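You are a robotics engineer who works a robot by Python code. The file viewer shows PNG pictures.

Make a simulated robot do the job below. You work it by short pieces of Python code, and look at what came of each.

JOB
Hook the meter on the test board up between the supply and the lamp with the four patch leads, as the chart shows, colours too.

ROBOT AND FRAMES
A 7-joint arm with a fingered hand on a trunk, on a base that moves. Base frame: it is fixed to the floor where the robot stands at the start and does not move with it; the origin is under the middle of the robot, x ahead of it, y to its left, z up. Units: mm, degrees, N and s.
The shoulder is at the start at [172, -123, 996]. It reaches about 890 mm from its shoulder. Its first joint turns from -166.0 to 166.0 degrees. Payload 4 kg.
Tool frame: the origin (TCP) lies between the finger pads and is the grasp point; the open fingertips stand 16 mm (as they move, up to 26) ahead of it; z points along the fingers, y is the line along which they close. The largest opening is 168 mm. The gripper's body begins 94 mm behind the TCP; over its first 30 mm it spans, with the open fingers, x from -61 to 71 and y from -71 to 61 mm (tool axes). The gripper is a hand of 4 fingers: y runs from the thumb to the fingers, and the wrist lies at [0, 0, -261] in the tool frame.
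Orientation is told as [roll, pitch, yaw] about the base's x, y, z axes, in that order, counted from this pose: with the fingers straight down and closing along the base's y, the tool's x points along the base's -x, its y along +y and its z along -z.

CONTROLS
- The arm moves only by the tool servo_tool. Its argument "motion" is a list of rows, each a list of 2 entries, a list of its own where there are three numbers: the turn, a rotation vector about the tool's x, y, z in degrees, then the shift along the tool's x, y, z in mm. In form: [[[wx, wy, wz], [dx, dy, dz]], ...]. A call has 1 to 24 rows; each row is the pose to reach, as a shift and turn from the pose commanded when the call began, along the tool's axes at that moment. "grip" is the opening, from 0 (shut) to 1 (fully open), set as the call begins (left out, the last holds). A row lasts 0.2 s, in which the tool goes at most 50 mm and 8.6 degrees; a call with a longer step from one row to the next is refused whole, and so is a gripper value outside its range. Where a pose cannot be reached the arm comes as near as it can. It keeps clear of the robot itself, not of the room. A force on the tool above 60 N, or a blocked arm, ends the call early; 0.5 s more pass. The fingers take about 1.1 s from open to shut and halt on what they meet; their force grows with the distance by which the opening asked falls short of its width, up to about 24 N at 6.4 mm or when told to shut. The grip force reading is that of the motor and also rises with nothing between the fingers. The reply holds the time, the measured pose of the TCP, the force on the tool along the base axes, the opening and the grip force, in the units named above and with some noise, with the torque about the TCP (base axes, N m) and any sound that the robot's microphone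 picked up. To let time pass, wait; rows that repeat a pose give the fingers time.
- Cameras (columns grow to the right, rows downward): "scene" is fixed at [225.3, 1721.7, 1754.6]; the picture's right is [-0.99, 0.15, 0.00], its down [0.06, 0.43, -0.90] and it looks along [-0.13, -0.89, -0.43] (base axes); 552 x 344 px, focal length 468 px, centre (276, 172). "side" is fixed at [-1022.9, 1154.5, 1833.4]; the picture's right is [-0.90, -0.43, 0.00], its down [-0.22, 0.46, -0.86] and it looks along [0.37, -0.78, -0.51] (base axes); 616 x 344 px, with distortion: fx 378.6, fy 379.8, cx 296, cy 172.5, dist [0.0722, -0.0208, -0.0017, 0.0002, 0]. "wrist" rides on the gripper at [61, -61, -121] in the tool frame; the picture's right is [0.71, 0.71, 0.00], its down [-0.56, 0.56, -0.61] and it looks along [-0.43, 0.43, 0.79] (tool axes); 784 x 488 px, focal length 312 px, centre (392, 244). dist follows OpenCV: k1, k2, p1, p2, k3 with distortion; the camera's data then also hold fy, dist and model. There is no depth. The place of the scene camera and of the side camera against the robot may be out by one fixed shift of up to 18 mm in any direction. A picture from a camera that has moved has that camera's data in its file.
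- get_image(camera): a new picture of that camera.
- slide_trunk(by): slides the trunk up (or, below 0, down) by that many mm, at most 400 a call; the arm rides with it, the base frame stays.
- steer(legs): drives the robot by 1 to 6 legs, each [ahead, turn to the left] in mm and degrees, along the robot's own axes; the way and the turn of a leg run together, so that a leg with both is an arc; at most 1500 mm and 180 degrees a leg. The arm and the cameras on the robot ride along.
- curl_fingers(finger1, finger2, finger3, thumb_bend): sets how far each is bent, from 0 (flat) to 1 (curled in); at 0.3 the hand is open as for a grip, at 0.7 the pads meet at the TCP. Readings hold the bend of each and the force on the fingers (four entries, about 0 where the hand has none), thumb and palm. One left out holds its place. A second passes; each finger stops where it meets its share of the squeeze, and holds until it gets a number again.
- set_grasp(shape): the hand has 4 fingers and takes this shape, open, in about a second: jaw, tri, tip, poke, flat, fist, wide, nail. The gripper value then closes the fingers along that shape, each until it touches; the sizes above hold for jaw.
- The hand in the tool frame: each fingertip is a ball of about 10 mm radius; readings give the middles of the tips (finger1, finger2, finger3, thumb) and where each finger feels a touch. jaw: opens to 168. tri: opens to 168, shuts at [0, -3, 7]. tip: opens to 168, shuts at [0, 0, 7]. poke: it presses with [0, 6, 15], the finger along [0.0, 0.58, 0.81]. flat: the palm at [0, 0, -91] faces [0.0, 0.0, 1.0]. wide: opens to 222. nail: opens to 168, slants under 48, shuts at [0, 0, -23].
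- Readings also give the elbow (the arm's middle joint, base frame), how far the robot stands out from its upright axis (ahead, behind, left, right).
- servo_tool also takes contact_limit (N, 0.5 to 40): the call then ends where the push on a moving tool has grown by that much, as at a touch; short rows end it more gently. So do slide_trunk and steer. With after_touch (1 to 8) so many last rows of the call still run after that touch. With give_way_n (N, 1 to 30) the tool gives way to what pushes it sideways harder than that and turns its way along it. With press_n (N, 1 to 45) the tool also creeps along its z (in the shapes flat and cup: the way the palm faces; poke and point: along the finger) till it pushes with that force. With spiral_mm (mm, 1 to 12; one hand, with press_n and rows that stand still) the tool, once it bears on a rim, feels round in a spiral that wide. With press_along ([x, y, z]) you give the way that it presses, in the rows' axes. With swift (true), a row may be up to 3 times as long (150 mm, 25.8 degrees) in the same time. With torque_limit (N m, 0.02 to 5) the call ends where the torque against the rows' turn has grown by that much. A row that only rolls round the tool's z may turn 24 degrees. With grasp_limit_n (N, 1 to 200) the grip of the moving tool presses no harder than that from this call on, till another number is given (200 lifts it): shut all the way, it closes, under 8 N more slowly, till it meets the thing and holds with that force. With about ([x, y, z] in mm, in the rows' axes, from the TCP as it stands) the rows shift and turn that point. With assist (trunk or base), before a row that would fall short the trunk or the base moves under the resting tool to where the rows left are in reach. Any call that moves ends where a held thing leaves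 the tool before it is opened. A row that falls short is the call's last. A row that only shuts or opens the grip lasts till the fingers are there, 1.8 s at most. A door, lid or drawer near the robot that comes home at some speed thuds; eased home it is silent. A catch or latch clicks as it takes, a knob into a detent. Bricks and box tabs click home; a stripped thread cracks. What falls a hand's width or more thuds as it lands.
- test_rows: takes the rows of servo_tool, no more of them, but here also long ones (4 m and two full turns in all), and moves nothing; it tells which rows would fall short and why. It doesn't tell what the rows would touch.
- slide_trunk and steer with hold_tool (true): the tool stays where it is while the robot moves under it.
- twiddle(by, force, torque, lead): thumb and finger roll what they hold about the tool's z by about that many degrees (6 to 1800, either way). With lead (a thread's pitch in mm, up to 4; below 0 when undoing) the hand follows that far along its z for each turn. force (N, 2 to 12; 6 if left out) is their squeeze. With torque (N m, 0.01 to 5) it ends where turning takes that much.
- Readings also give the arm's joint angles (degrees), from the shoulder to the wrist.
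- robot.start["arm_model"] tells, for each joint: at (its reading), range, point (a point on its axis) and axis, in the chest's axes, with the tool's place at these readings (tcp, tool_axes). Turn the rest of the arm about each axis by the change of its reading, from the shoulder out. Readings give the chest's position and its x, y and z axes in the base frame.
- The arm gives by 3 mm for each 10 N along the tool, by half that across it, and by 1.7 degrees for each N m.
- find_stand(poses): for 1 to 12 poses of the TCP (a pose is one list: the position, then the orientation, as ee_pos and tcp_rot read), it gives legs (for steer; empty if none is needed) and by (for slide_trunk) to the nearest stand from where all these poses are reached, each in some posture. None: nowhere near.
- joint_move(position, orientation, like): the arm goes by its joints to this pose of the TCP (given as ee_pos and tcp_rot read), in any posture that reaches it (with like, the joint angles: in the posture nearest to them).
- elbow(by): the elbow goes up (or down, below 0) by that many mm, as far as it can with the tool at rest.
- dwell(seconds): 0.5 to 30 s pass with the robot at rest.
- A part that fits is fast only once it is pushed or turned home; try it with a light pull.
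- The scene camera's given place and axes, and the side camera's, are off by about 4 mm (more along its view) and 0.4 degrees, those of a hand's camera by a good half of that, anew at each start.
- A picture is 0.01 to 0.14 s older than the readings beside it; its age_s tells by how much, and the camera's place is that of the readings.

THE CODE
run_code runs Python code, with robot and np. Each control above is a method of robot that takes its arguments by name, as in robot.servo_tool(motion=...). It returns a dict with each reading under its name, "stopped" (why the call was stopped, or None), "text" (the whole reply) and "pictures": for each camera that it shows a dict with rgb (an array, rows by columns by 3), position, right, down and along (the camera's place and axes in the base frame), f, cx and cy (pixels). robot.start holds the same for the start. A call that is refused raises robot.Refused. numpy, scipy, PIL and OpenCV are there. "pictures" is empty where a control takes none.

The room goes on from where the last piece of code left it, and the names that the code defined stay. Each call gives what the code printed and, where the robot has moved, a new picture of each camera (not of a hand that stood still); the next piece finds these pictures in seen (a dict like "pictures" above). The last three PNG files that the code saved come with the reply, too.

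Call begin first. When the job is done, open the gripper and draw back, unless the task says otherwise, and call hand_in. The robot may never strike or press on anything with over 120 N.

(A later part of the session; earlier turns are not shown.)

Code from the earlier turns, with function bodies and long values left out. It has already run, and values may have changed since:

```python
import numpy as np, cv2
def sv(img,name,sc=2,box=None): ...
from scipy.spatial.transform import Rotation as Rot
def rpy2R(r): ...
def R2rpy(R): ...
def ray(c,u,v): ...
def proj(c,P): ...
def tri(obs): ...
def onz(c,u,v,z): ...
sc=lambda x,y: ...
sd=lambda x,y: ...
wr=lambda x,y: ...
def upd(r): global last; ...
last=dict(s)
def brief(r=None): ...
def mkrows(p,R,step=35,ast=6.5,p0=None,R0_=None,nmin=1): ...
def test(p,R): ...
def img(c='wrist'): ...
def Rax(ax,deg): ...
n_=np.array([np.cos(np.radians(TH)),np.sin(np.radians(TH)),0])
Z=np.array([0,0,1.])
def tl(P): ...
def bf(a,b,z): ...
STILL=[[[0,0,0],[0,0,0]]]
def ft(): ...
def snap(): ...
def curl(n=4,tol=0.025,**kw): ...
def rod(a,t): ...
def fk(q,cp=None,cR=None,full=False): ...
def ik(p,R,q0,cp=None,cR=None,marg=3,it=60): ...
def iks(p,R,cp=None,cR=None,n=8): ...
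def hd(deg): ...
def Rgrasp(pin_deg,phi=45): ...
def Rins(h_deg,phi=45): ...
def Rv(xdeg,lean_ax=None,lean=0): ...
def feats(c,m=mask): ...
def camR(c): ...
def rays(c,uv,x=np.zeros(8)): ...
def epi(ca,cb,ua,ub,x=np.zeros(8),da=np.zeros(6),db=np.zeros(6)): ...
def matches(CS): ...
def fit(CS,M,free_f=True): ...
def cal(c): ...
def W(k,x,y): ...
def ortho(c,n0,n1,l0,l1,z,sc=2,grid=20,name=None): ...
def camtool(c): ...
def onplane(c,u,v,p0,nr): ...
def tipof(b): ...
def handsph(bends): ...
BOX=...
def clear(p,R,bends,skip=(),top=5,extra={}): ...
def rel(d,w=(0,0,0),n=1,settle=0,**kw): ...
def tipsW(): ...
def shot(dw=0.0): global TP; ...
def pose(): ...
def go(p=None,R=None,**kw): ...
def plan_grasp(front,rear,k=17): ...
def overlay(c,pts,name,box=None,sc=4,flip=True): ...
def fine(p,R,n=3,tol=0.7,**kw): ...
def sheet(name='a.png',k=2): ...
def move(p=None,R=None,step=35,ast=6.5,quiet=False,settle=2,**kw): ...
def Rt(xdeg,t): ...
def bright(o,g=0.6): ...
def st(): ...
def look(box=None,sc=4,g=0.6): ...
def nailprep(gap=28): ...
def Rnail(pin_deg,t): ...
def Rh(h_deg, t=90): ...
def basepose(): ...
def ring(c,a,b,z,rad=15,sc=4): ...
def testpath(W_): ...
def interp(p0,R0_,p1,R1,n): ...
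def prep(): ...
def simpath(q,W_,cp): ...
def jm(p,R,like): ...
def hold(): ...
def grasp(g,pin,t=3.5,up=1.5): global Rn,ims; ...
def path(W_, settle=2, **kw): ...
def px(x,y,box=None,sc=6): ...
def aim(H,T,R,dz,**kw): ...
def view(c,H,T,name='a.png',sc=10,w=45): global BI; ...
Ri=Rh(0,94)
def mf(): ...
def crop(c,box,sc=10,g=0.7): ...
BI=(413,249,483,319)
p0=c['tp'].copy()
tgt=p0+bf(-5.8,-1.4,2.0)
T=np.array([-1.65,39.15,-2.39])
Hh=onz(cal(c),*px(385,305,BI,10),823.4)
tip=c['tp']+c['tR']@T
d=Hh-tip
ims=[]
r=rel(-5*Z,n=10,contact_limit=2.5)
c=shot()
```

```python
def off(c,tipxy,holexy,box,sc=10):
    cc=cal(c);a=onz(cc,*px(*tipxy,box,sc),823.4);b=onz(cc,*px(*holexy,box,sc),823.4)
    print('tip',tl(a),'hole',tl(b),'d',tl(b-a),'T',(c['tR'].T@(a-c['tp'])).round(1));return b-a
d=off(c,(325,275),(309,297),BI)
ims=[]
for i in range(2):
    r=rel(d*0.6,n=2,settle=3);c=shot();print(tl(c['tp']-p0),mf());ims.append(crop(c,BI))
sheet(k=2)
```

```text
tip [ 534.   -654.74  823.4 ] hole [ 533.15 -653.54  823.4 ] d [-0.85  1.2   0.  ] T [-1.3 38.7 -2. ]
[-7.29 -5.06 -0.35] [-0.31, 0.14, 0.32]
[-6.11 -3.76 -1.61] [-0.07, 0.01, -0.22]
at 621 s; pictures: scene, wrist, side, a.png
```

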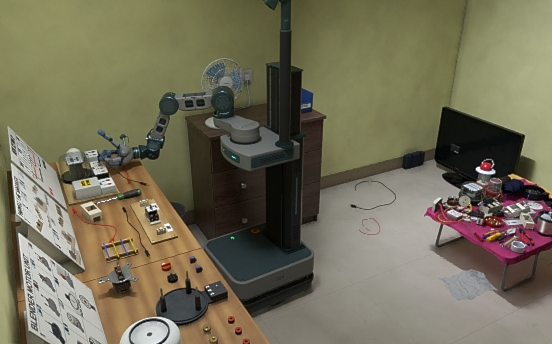

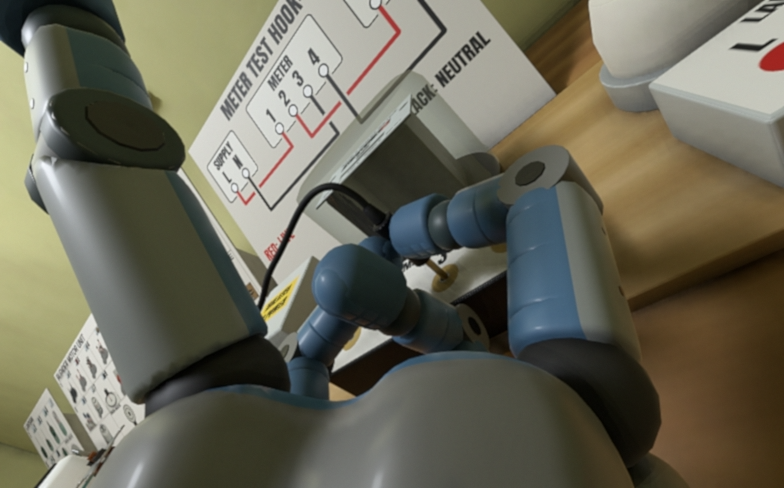

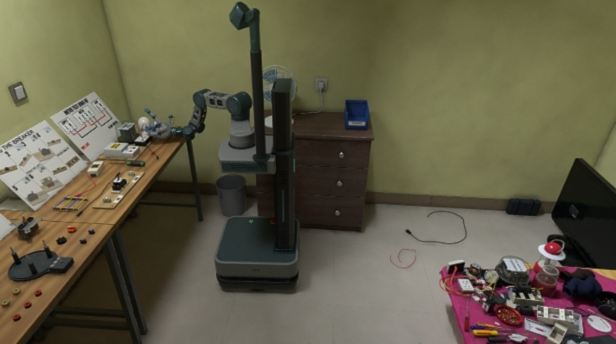

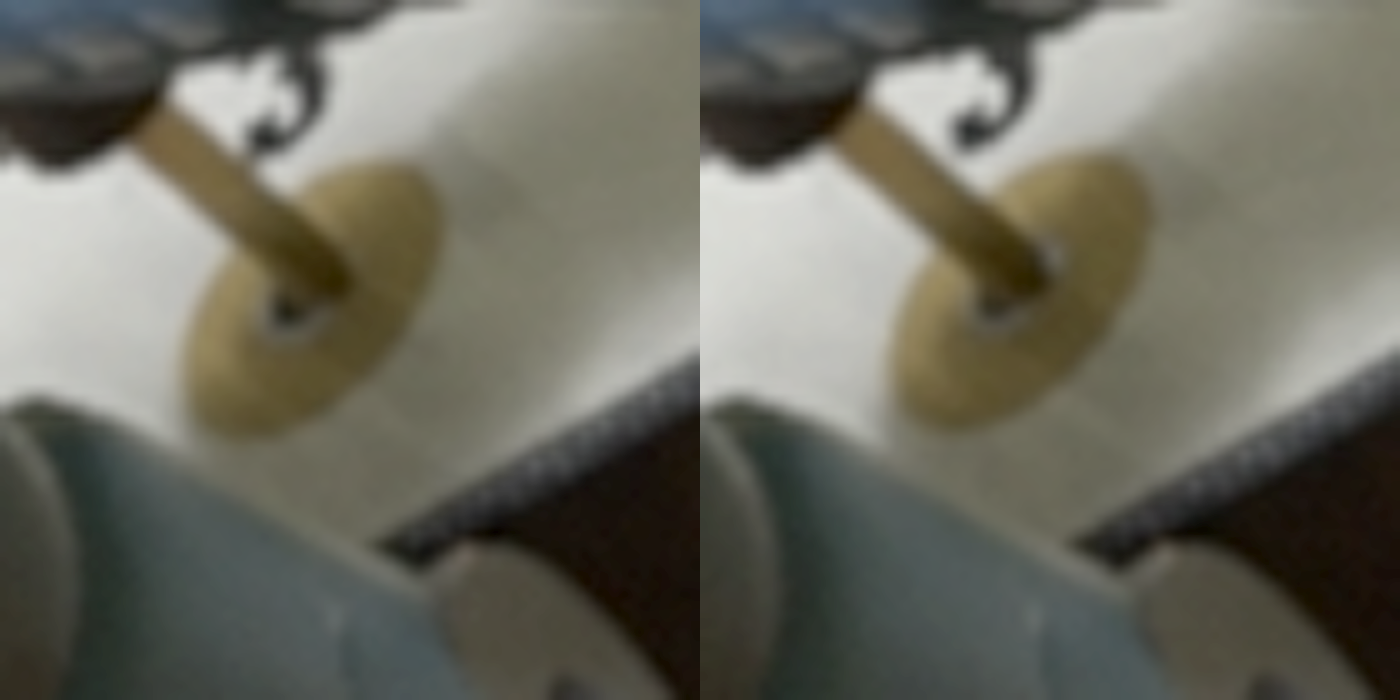

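```python
ims=[]
for i in range(2):
    r=rel(-4*Z,n=8,contact_limit=4);c=shot();print(tl(c['tp']-p0),last['wrist_force'],r['stopped'],last.get('sound'));ims.append(crop(c,BI))
    st()
    if r['stopped']:break
sheet(k=2)
```

```text
[-7.35 -2.52 -3.67] [-1.3, -0.1, -0.2] None None
  tips [[9.9, -0.5, -12.8], [0.0, -24.1, -52.2], [-9.4, 0.0, -12.4], [0.1, -125.8, -14.9]] ff [4.9, 0.0, 5.2, 0.0, 0.1] gf 5.1 F [-1.3, -0.1, -0.2] None 
  touch [[5.0, 1.2, -2.7], -, [-5.0, 1.9, -2.5], -]
[-6.49 -1.42 -7.8 ] [-0.5, 1.1, 3.3] None None
  tips [[9.9, -0.5, -12.8], [0.0, -24.1, -52.2], [-9.4, 0.0, -12.4], [0.1, -125.8, -14.9]] ff [4.9, 0.0, 6.0, 0.0, 0.1] gf 5.4 F [-0.5, 1.1, 3.3] None 
  touch [[6.0, -2.5, -2.8], -, [-4.6, 2.9, -3.3], -]
at 625 s; pictures: scene, wrist, side, a.png
```

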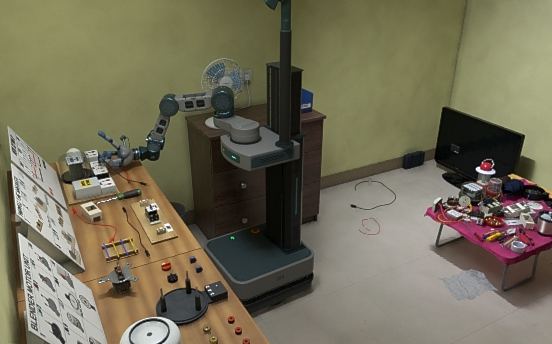

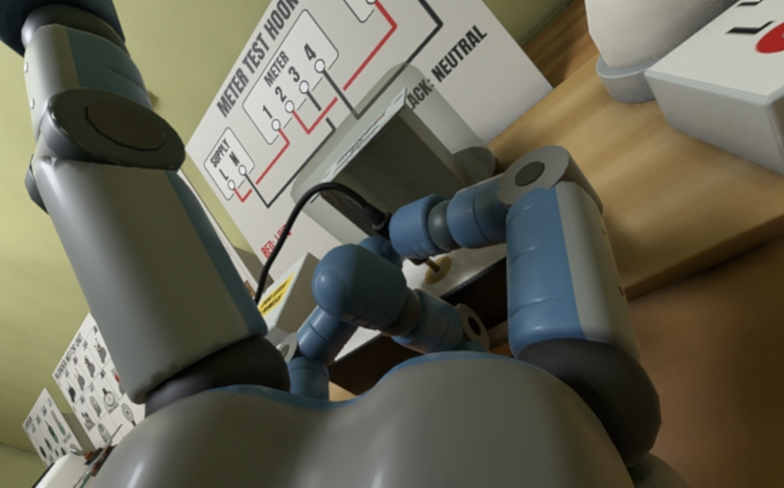

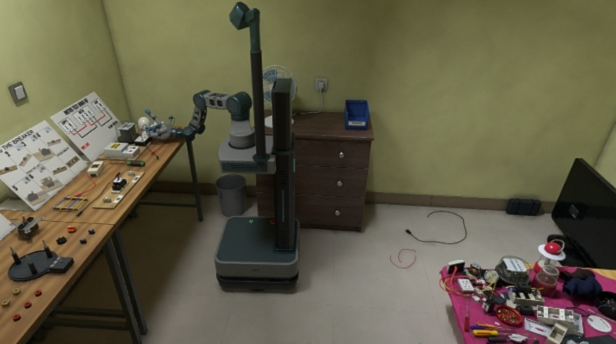

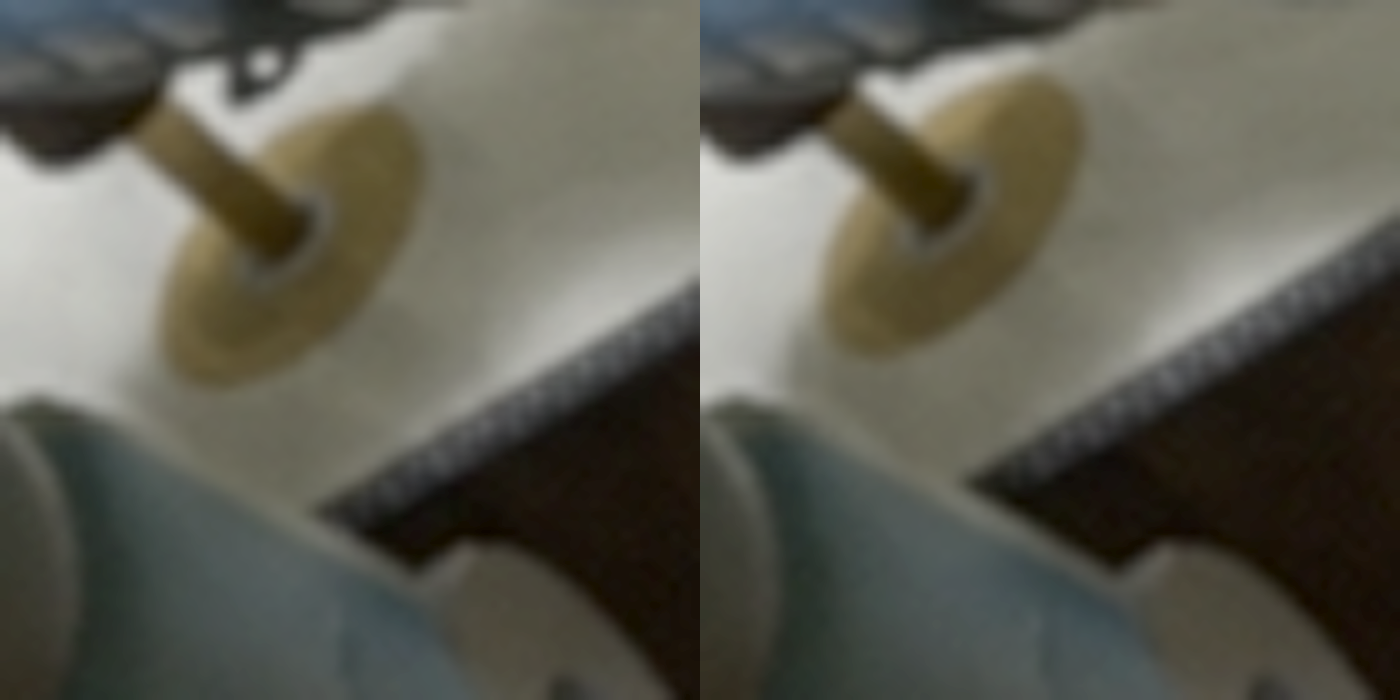

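```python
def turn_about(w,P,n=4,settle=3,d=(0,0,0),**kw):
    # world rotation vector w (deg) about world point P, plus shift d
    p,R=pose();rows=[]
    for i in range(1,n+1):
        Q=Rot.from_rotvec(np.array(w,float)*i/n,degrees=True).as_matrix()
        p1=P+Q@(p-P)+np.array(d,float)*i/n
        rows.append([list(map(float,R.T@np.array(w,float)*i/n)),list(map(float,R.T@(p1-p)))])
    rows+=[rows[-1]]*settle
    return upd(robot.servo_tool(motion=rows,**kw))
def F():
    f=last.get('mean force') or last['wrist_force'];return tl(np.array(f,float)).round(1)
w=np.degrees(Rot.from_matrix(Rh(0,90)@c['tR'].T).as_rotvec());print(tl(w))
ims=[]
turn_about(w,c['tp']+c['tR']@np.array([-1.3,30,-2.2]));c=shot();print(tl(c['tp']-p0),F());ims.append(crop(c,(380,190,490,300),7));st()
for i in range(3):
    r=rel(-2*Z,n=3,settle=3);c=shot();print(tl(c['tp']-p0),F(),r['stopped'],last.get('sound'));ims.append(crop(c,(380,190,490,300),7))
    st()
    if F()[2]>7 or hold()<3:break
sheet(k=2)
```

```text
[-0.11  3.91 -0.28]
[-6.21 -2.5  -7.98] [0.2 0.7 1.8]
  tips [[9.9, -0.5, -12.8], [0.0, -24.1, -52.2], [-8.7, -0.4, -12.1], [0.1, -125.8, -14.9]] ff [4.7, 0.0, 5.8, 0.0, 0.0] gf 4.9 F [-0.8, 1.4, 2.1] [-0.02, 0.7, 1.76] 
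  touch [[5.7, -4.0, -3.5], -, [-4.8, 3.2, -2.7], -]
[ -4.11  -3.24 -10.94] [-0.1  1.2  1.6] None None
  tips [[9.9, -0.5, -12.8], [0.0, -24.1, -52.2], [-8.7, -0.4, -12.1], [0.1, -125.8, -14.9]] ff [4.2, 0.0, 5.2, 0.0, 0.0] gf 4.8 F [-0.2, 0.6, 2.0] [-0.56, 1.06, 1.65] 
  touch [[5.6, -4.9, -2.8], -, [-4.3, 2.2, -3.1], -]
[ -3.84  -3.88 -11.88] [0.1 0.6 1.2] None None
  tips [[9.9, -0.5, -12.8], [0.0, -24.1, -52.2], [-9.1, 0.4, -12.3], [0.1, -125.8, -14.9]] ff [4.0, 0.0, 4.6, 0.0, 0.0] gf 4.3 F [-1.2, 1.5, 1.5] [-0.09, 0.63, 1.18] 
  touch [[5.4, -2.7, -2.7], -, [-4.4, 0.7, -3.4], -]
[ -7.37  -1.98 -14.02] [-2.   1.2  1.7] None None
  tips [[8.4, -0.5, -12.4], [0.0, -24.1, -52.2], [-7.8, -0.1, -11.0], [0.1, -125.8, -14.9]] ff [5.6, 0.0, 6.8, 0.0, 0.0] gf 6.8 F [-4.1, 0.2, 2.0] [-2.31, 0.44, 1.69] 
  touch [[2.8, 2.6, -6.1], -, [-3.9, 3.9, -4.0], -]
at 631 s; pictures: scene, wrist, side, a.png
```

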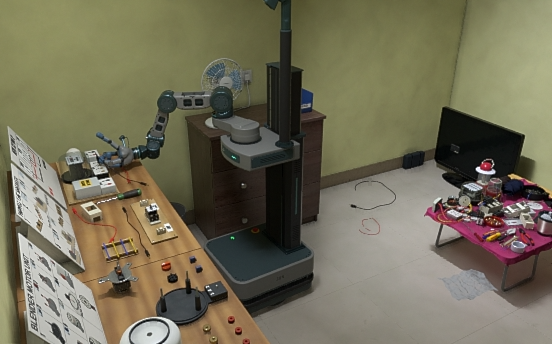

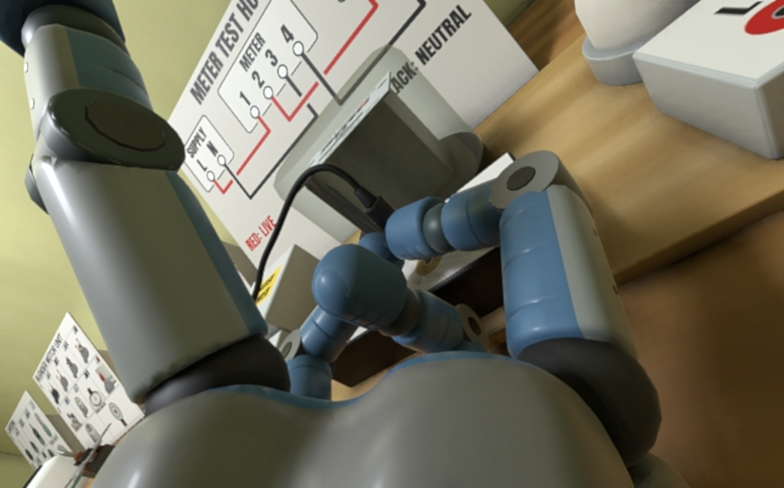

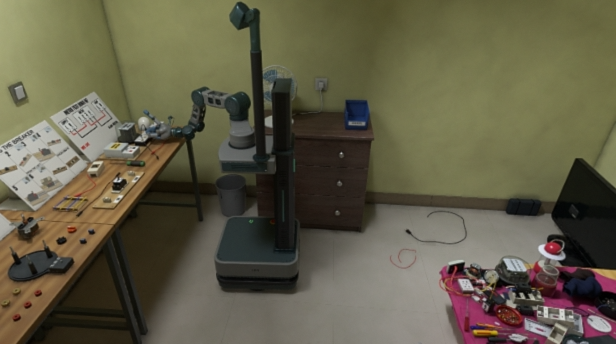

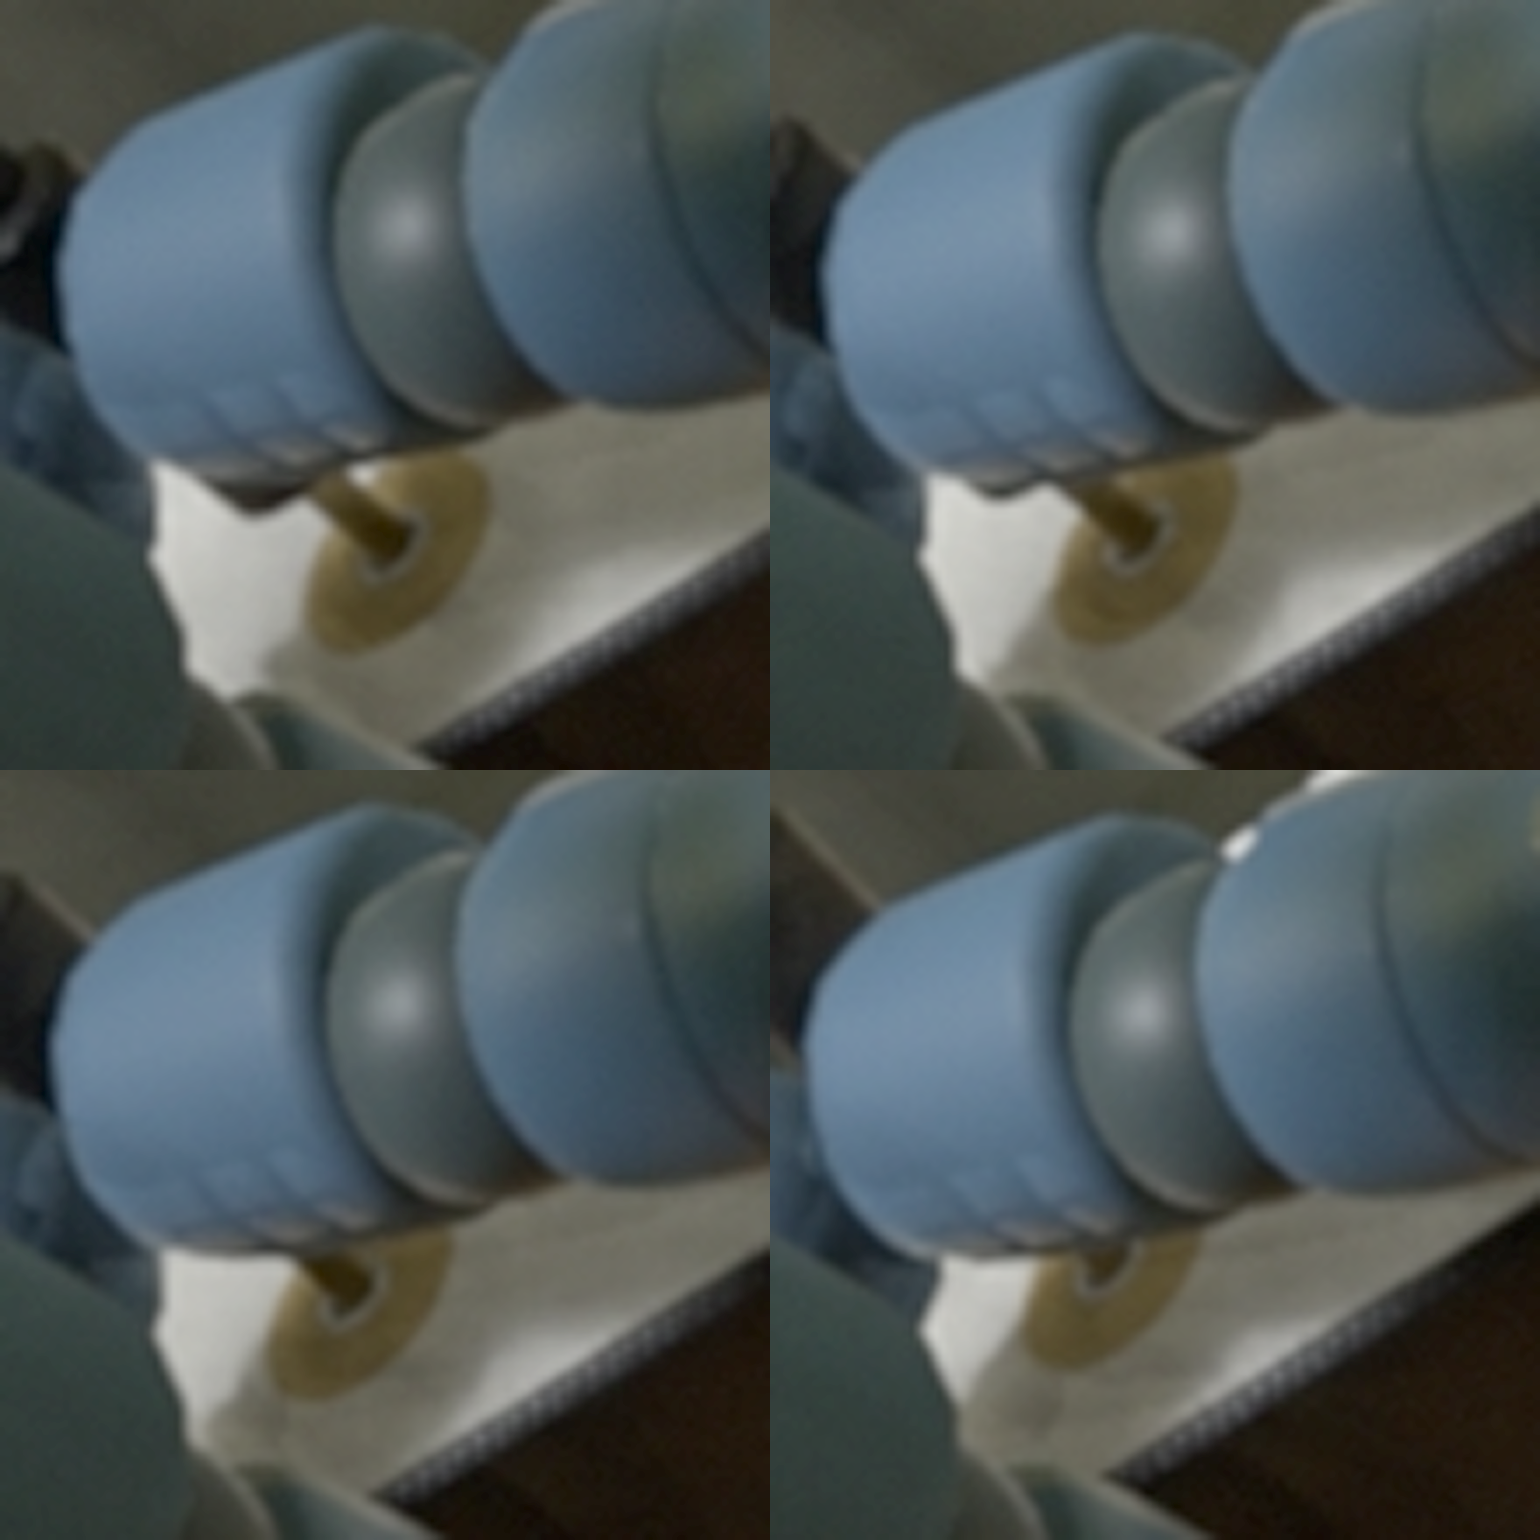

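```python
ims=[];BB=(330,140,490,300)
upd(robot.servo_tool(motion=STILL*5,grasp_limit_n=1));c=shot();st();ims.append(crop(c,BB,5))
r=rel(-8*n_,n=4,settle=2);c=shot();st();ims.append(crop(c,BB,5))
r=rel(-22*n_+6*Z,n=4,settle=2);c=shot();st();ims.append(crop(c,BB,5));print(tl(c['tp']))
sheet(k=2)
print(BOX)
```

```text
tips [[8.4, -0.5, -12.4], [-0.7, -24.0, -53.2], [-7.8, -0.1, -11.0], [0.1, -125.8, -14.9]] ff [0.1, 0.0, 0.1, 0.0, 0.0] gf 0.1 F [-2.7, 0.8, 0.6] [-3.59, -0.29, 1.84] 
  touch 
  tips [[8.4, -0.5, -12.4], [-0.7, -24.0, -53.2], [-7.8, -0.1, -11.0], [0.1, -125.8, -14.9]] ff [0.1, 0.0, 0.0, 0.0, 0.0] gf 0.1 F [-0.5, 0.6, -0.3] [-0.47, 0.23, -0.26] 
  touch 
  tips [[8.4, -0.5, -12.4], [-0.7, -24.0, -53.2], [-7.8, -0.1, -11.0], [0.1, -125.8, -14.9]] ff [0.0, 0.0, 0.0, 0.0, 0.1] gf 0.2 F [-0.1, 0.3, -0.6] [-0.91, -0.1, 0.51] 
  touch 
[ 505.78 -653.11  852.92]
{'table': (330, 950, -885, 1500, 740, 780.0), 'board': (503, 725, -875, -389, 780.5, 788.5), 'supT': (516, 575, -492, -408, 780.0, 823.5), 'sup': (572, 678, -498, -405, 780.0, 846), 'metT': (514, 572, -716, -556, 780.0, 823.5), 'meter': (572, 690, -692, -578, 780.0, 905), 'lampT': (510, 573, -864, -778, 780.5, 823.5), 'lamp': (590, 670, -865, -790, 780.0, 875), 'cover': (615, 690, -312, -200, 780.5, 818), 'rack': (552, 672, -5, 115, 780.5, 800), 'brkboard': (390, 495, -275, 20, 780.0, 788.0), 'brk': (420, 475, -165, -85, 780.0, 835), 'clip1': (420, 470, -240, -220, 780.0, 808), 'clip2': (420, 470, -35, -10, 780.0, 808), 'sdr': (425, 530, -365, -330, 780.0, 812), 'sdr2': (530, 632, -352, -342, 780.0, 797)}
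at 634 s; pictures: scene, wrist, side, a.png
```

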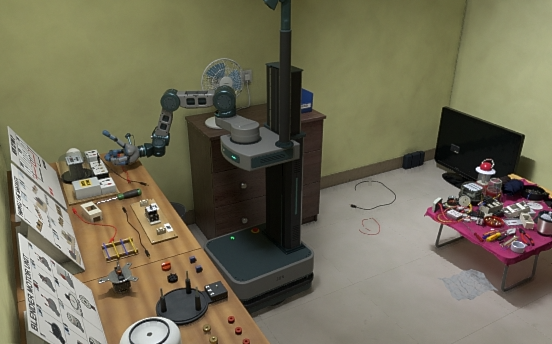

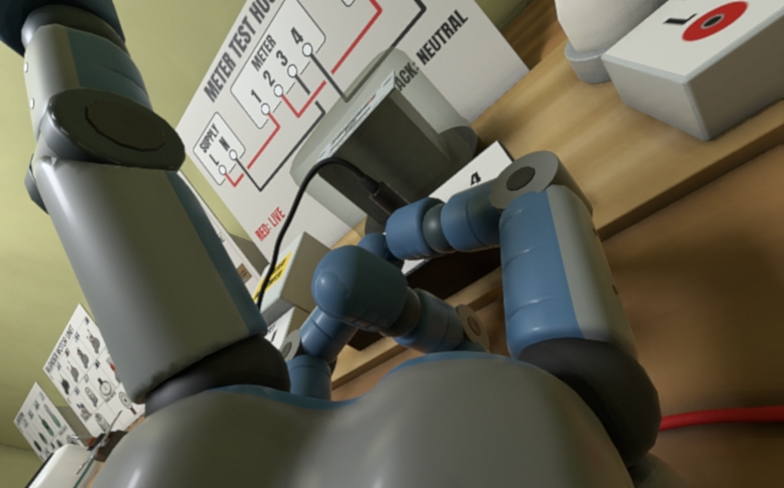

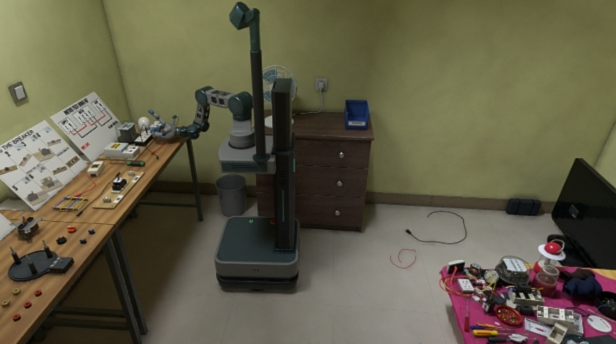

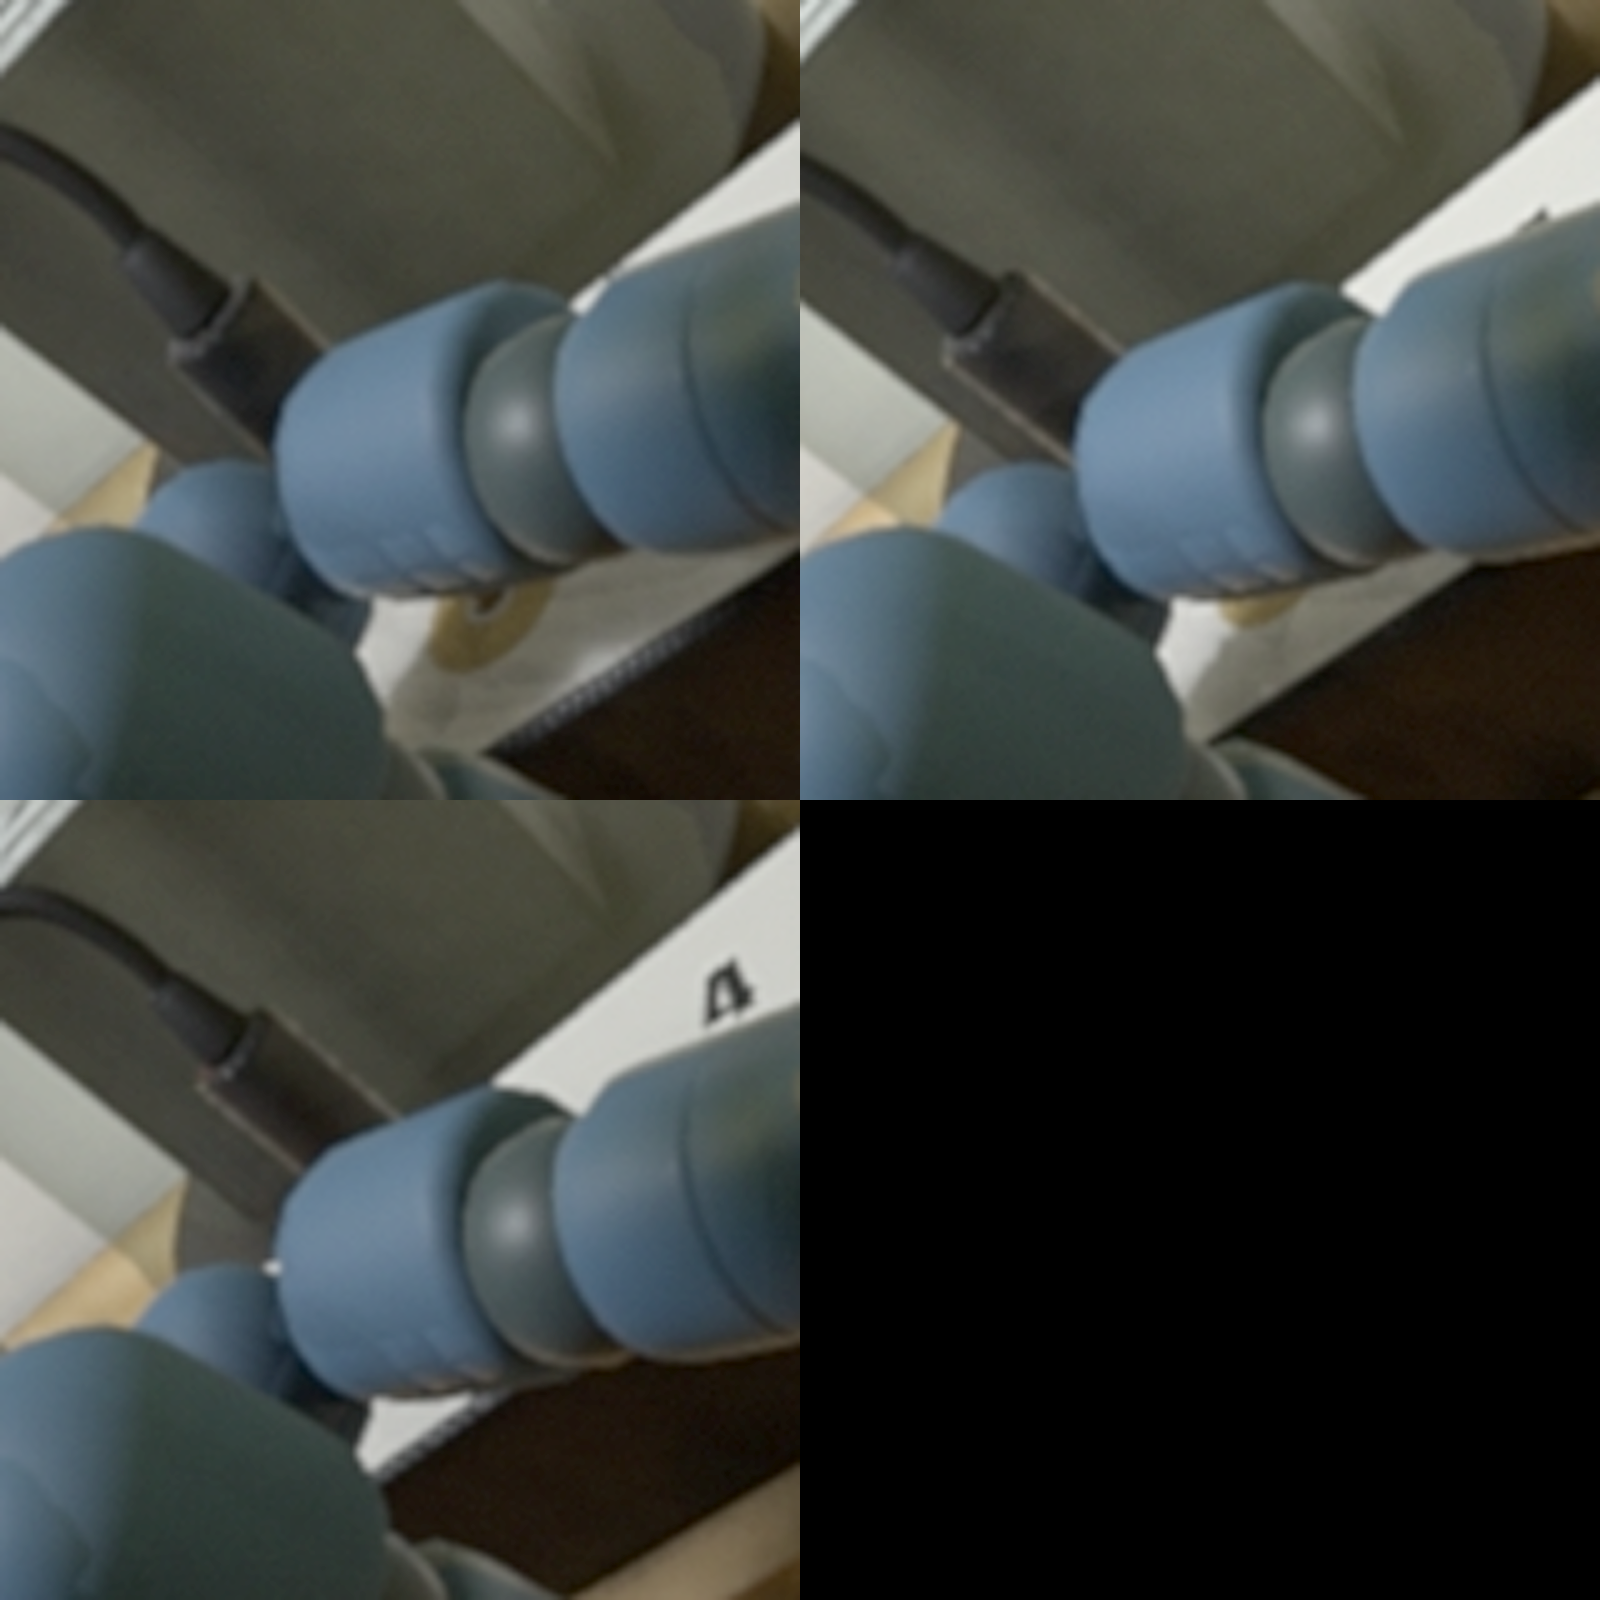

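```python
for b in (0.55,0.6,0.62,0.64,0.66,0.68,0.7,0.72):print(b,tipof(b))
c=go(bf(475,-653,875),Rh(0,85))
upd(robot.servo_tool(motion=STILL,grasp_limit_n=200));ft()
curl(finger1=0.6,finger3=0.6)
curl(finger1=0.65,finger3=0.65,tol=0.005)
c=shot();sv(c['rgb'],'a.png',2)
```

```text
0.55 [40.7  7. ]
0.6 [29.7  7. ]
0.62 [27.  7.]
0.64 [22.5  7. ]
0.66 [18.  7.]
0.68 [14.  7.]
0.7 [9. 7.]
0.72 [5.6 4.2]
at [ 473.65 -652.8   873.56] err [-1.35  0.2  -1.44] 0.3 F [-0.4, 0.2, -0.1] q [ 87. -58.  74. 100. -68. -61. 112.] 
fingers gap 111.5 bend [0.75, 1.0, 0.75, 0.0] tips [[8.4, -0.5, -12.4], [-0.7, -24.0, -53.2], [-7.8, -0.1, -11.0], [0.1, -125.8, -14.9]] gf 0.0 [0.0, 0.0, 0.1, 0.0, 0.0, 0.0]
fingers gap 116.6 bend [0.6, 1.0, 0.6, 0.0] tips [[31.4, 0.9, 6.9], [-0.7, -24.0, -53.2], [-31.4, -0.5, 7.5], [0.1, -125.8, -14.9]] gf 0.2 [0.0, 0.1, 0.0, 0.1, 0.0, 0.1]
fingers gap 114.8 bend [0.65, 1.0, 0.65, 0.0] tips [[20.9, -0.6, 6.6], [-0.7, -24.0, -53.2], [-19.8, -0.2, 7.3], [0.1, -125.8, -14.9]] gf 0.1 [0.0, 0.0, 0.1, 0.0, 0.1, 0.0]
at 638 s; pictures: scene, wrist, side, a.png
```

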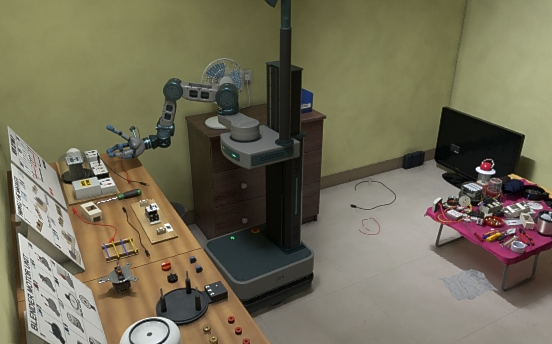

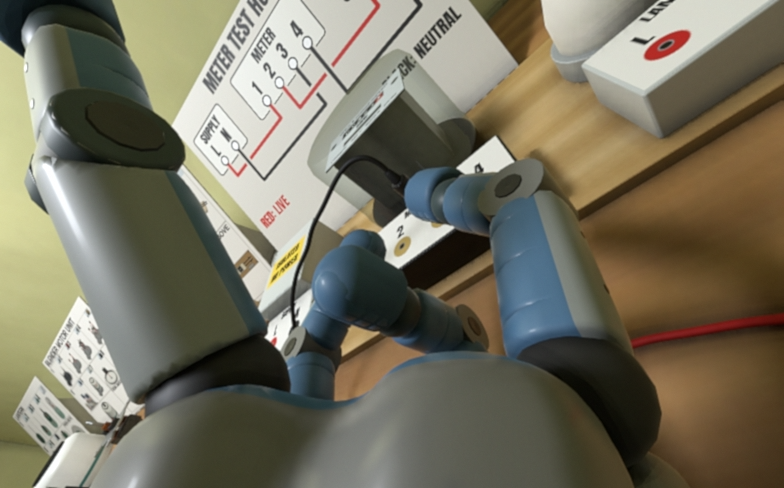

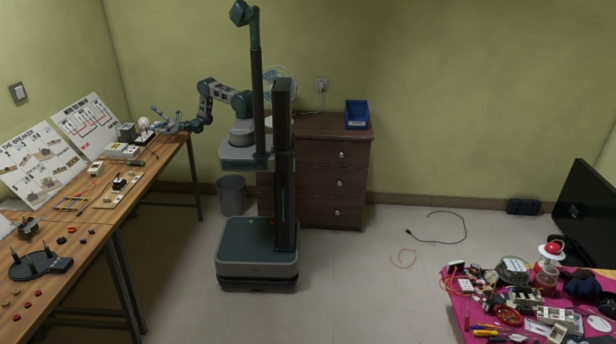

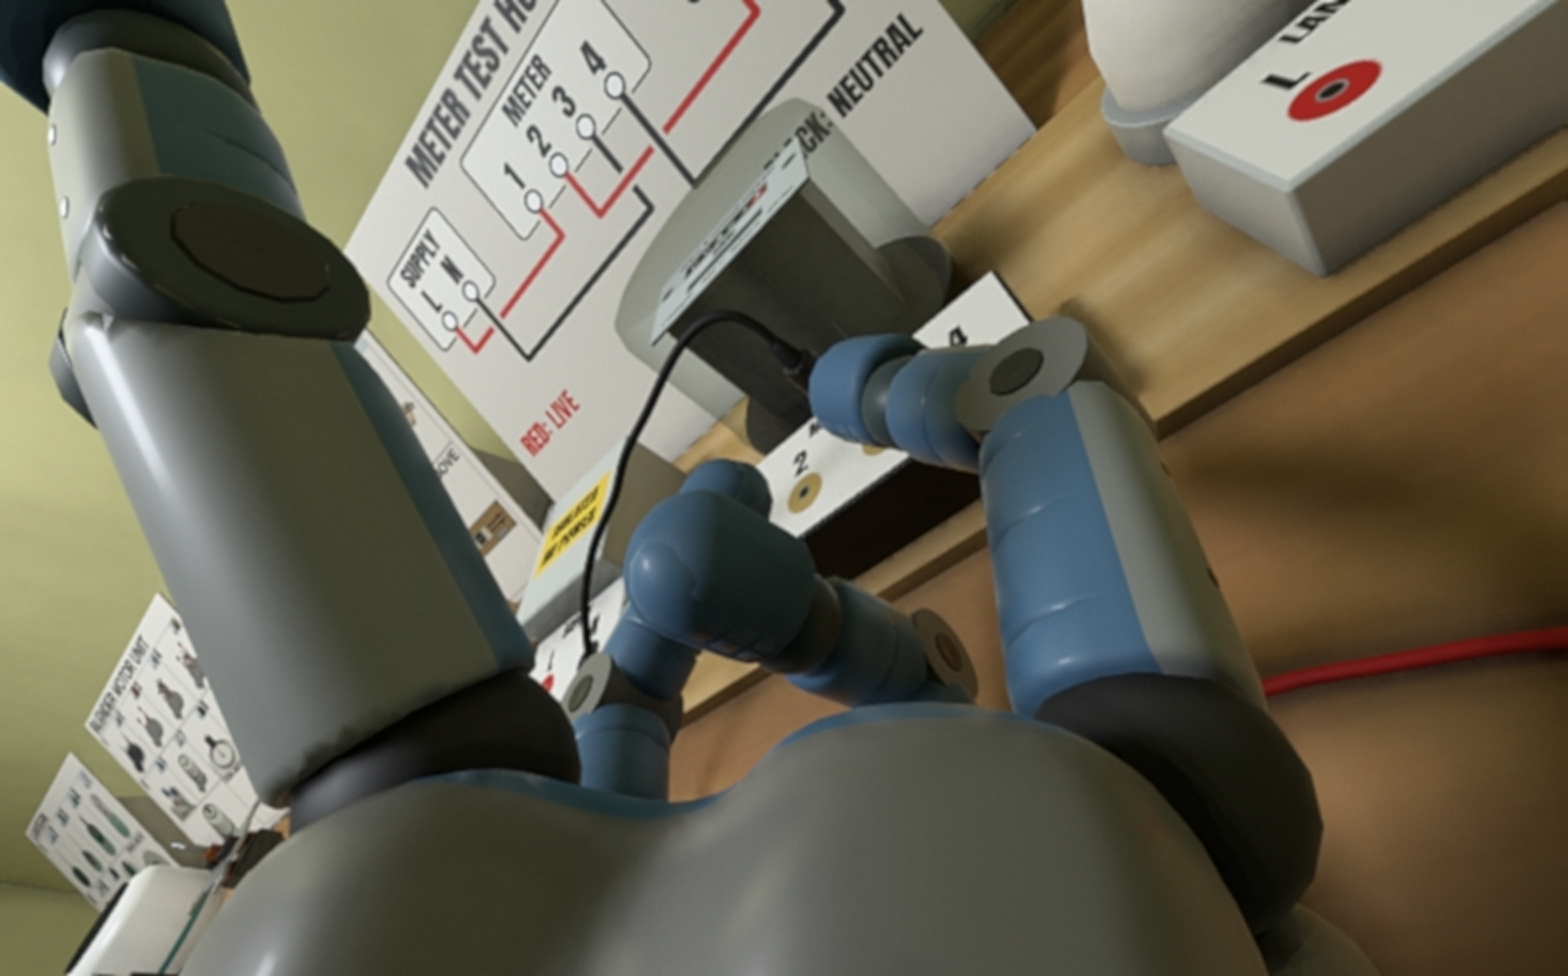

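```python
c1=c
Rp=Rh(0,88);BP=np.array([0,0,7.])
c2=fine(bf(512,-653,872)-Rp@BP,Rp,tol=1.2)
c3=fine(bf(522,-660,860)-Rp@BP,Rp,n=1)
ims=[]
for cc_ in (c1,c2,c3):
    P=[bf(534,-653,823.4),bf(534,-653,865),bf(534,-653,875)]
    u,v=proj(cal(cc_),P[1]);bx=(int(u)-40,int(v)-40,int(u)+40,int(v)+40);print(bx)
    ims.append(bright(overlay(cc_,P,None,bx,10),0.6))
sheet(k=2);st()
```

```text
at [ 506.25 -651.84  869.87] err [ 1.24  1.16 -2.37] F [-0.2, 0.3, 0.6] q [ 82. -54.  78.  92. -67. -62. 115.] 
at [ 514.8  -660.69  860.67] err [-0.2  -0.69  0.43] F [-0.9, -0.2, -0.1] q [ 80. -50.  80.  89. -65. -60. 117.] 
(358, 139, 438, 219)
(361, 165, 441, 245)
(338, 173, 418, 253)
  tips [[20.9, -0.6, 6.6], [-0.7, -24.0, -53.2], [-19.8, -0.2, 7.3], [0.1, -125.8, -14.9]] ff [0.1, 0.0, 0.0, 0.1, 0.0] gf 0.0 F [-0.9, -0.2, -0.1] [0.27, 0.07, -0.03] 
  touch
at 641 s; pictures: scene, wrist, side, a.png
```

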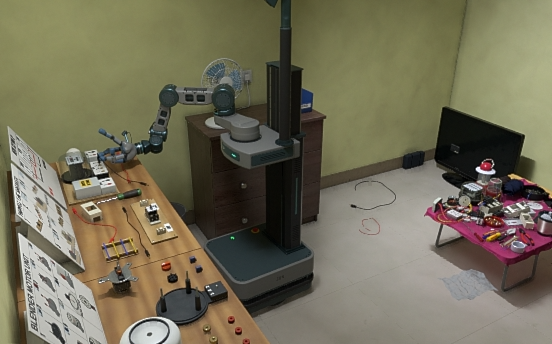

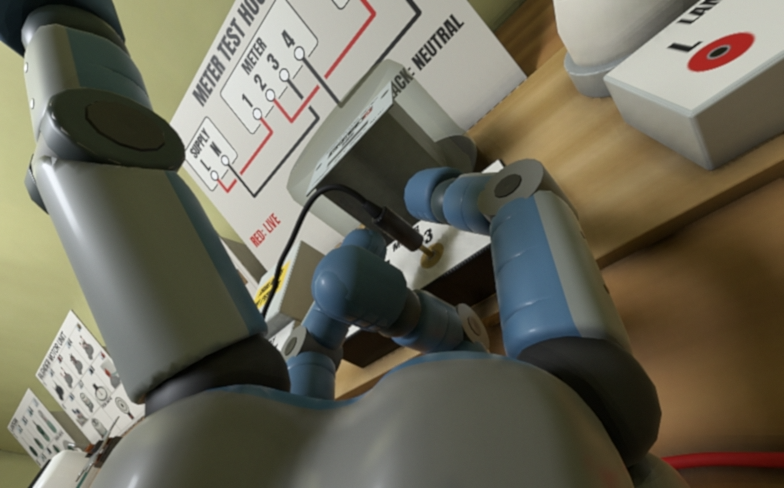

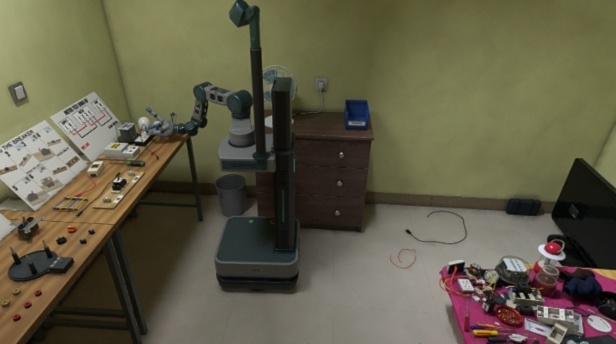

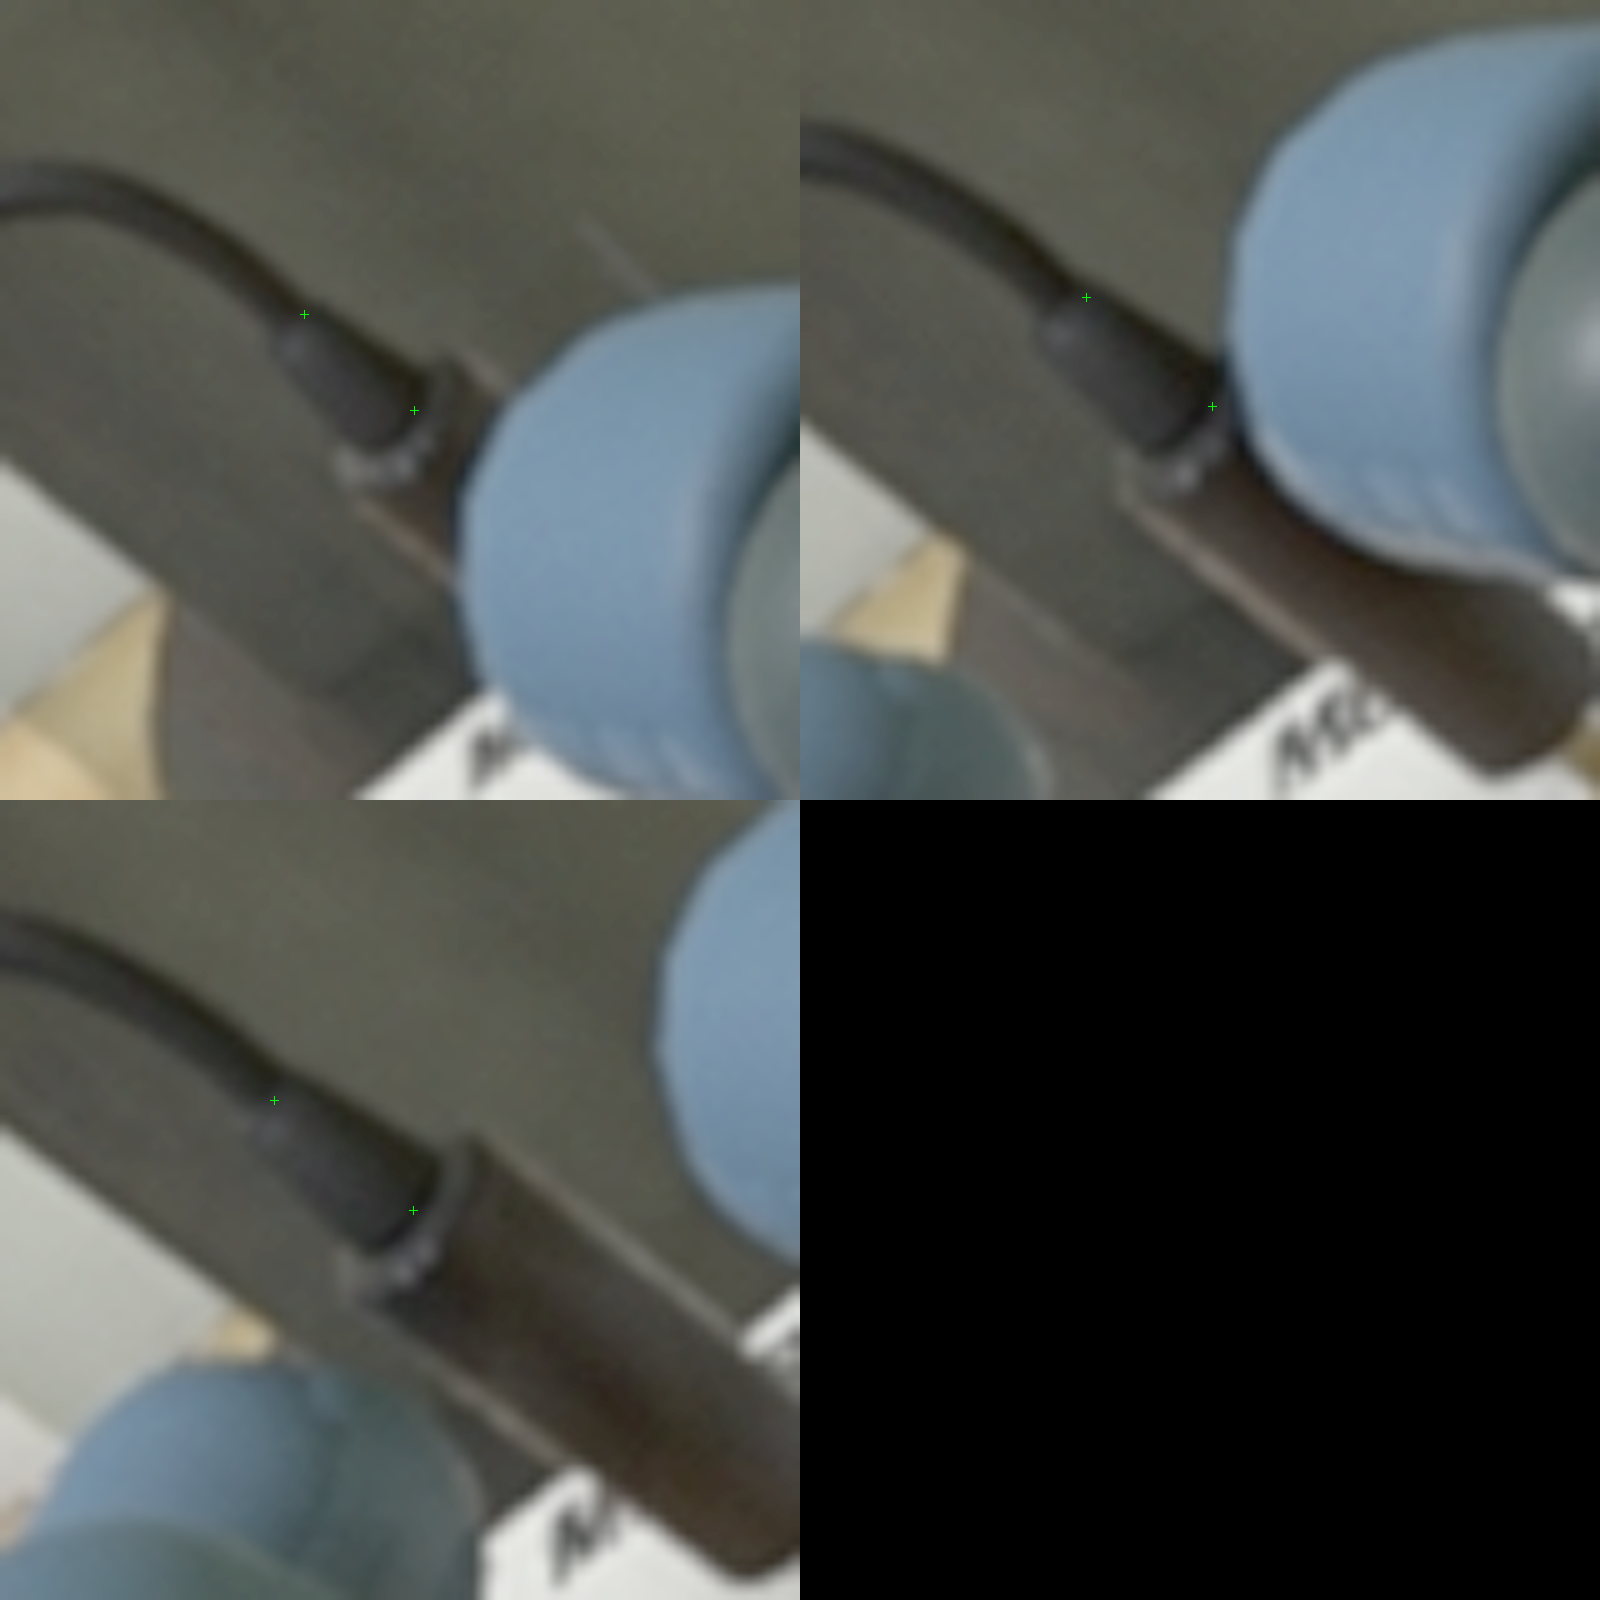

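```python
ims=[];BB=(340,150,480,290)
c=go(bf(520,-652.5,872)-Rp@BP,Rp)
c=fine(bf(534.3,-652.5,872)-Rp@BP,Rp,tol=1.0,n=4)
ims.append(crop(c,BB,6,0.6));st();print(tipsW().round(1))
upd(robot.curl_fingers(finger1=0.683,finger3=0.683));upd(robot.dwell(seconds=0.6));c=shot();st();ims.append(crop(c,BB,6,0.6));print(tipsW().round(1))
sheet(k=2)
```

```text
at [ 513.44 -651.64  872.64] err [0.43 0.86 0.39] 0.5 F [0.7, 0.3, 0.2] q [ 80. -51.  77.  93. -66. -61. 116.] 
at [ 528.6  -652.07  872.45] err [1.29 0.43 0.21] F [-1.1, 0.1, -0.2] q [ 76. -48.  78.  91. -64. -61. 118.] 
  tips [[20.9, -0.6, 6.6], [-0.7, -24.0, -53.2], [-19.8, -0.2, 7.3], [0.1, -125.8, -14.9]] ff [0.0, 0.0, 0.0, 0.0, 0.1] gf 0.0 F [-1.1, 0.1, -0.2] [-0.05, 0.13, -0.31] 
  touch 
[[ 535.1 -673.   872.7]
 [ 476.2 -651.3  898.2]
 [ 536.  -632.3  872.5]
 [ 517.7 -652.8  998.7]]
  tips [[13.9, -0.2, 7.7], [-0.7, -24.0, -53.2], [-13.9, -0.4, 7.2], [0.1, -125.8, -14.9]] ff [0.0, 0.1, 0.1, 0.1, 0.1] gf 0.0 F [0.6, -0.7, 0.6] [-0.22, -0.06, 0.2] 
  touch 
[[ 536.2 -666.   872.3]
 [ 476.2 -651.2  898.2]
 [ 535.9 -638.2  872.7]
 [ 517.7 -652.7  998.7]]
at 646 s; pictures: scene, wrist, side, a.png
```

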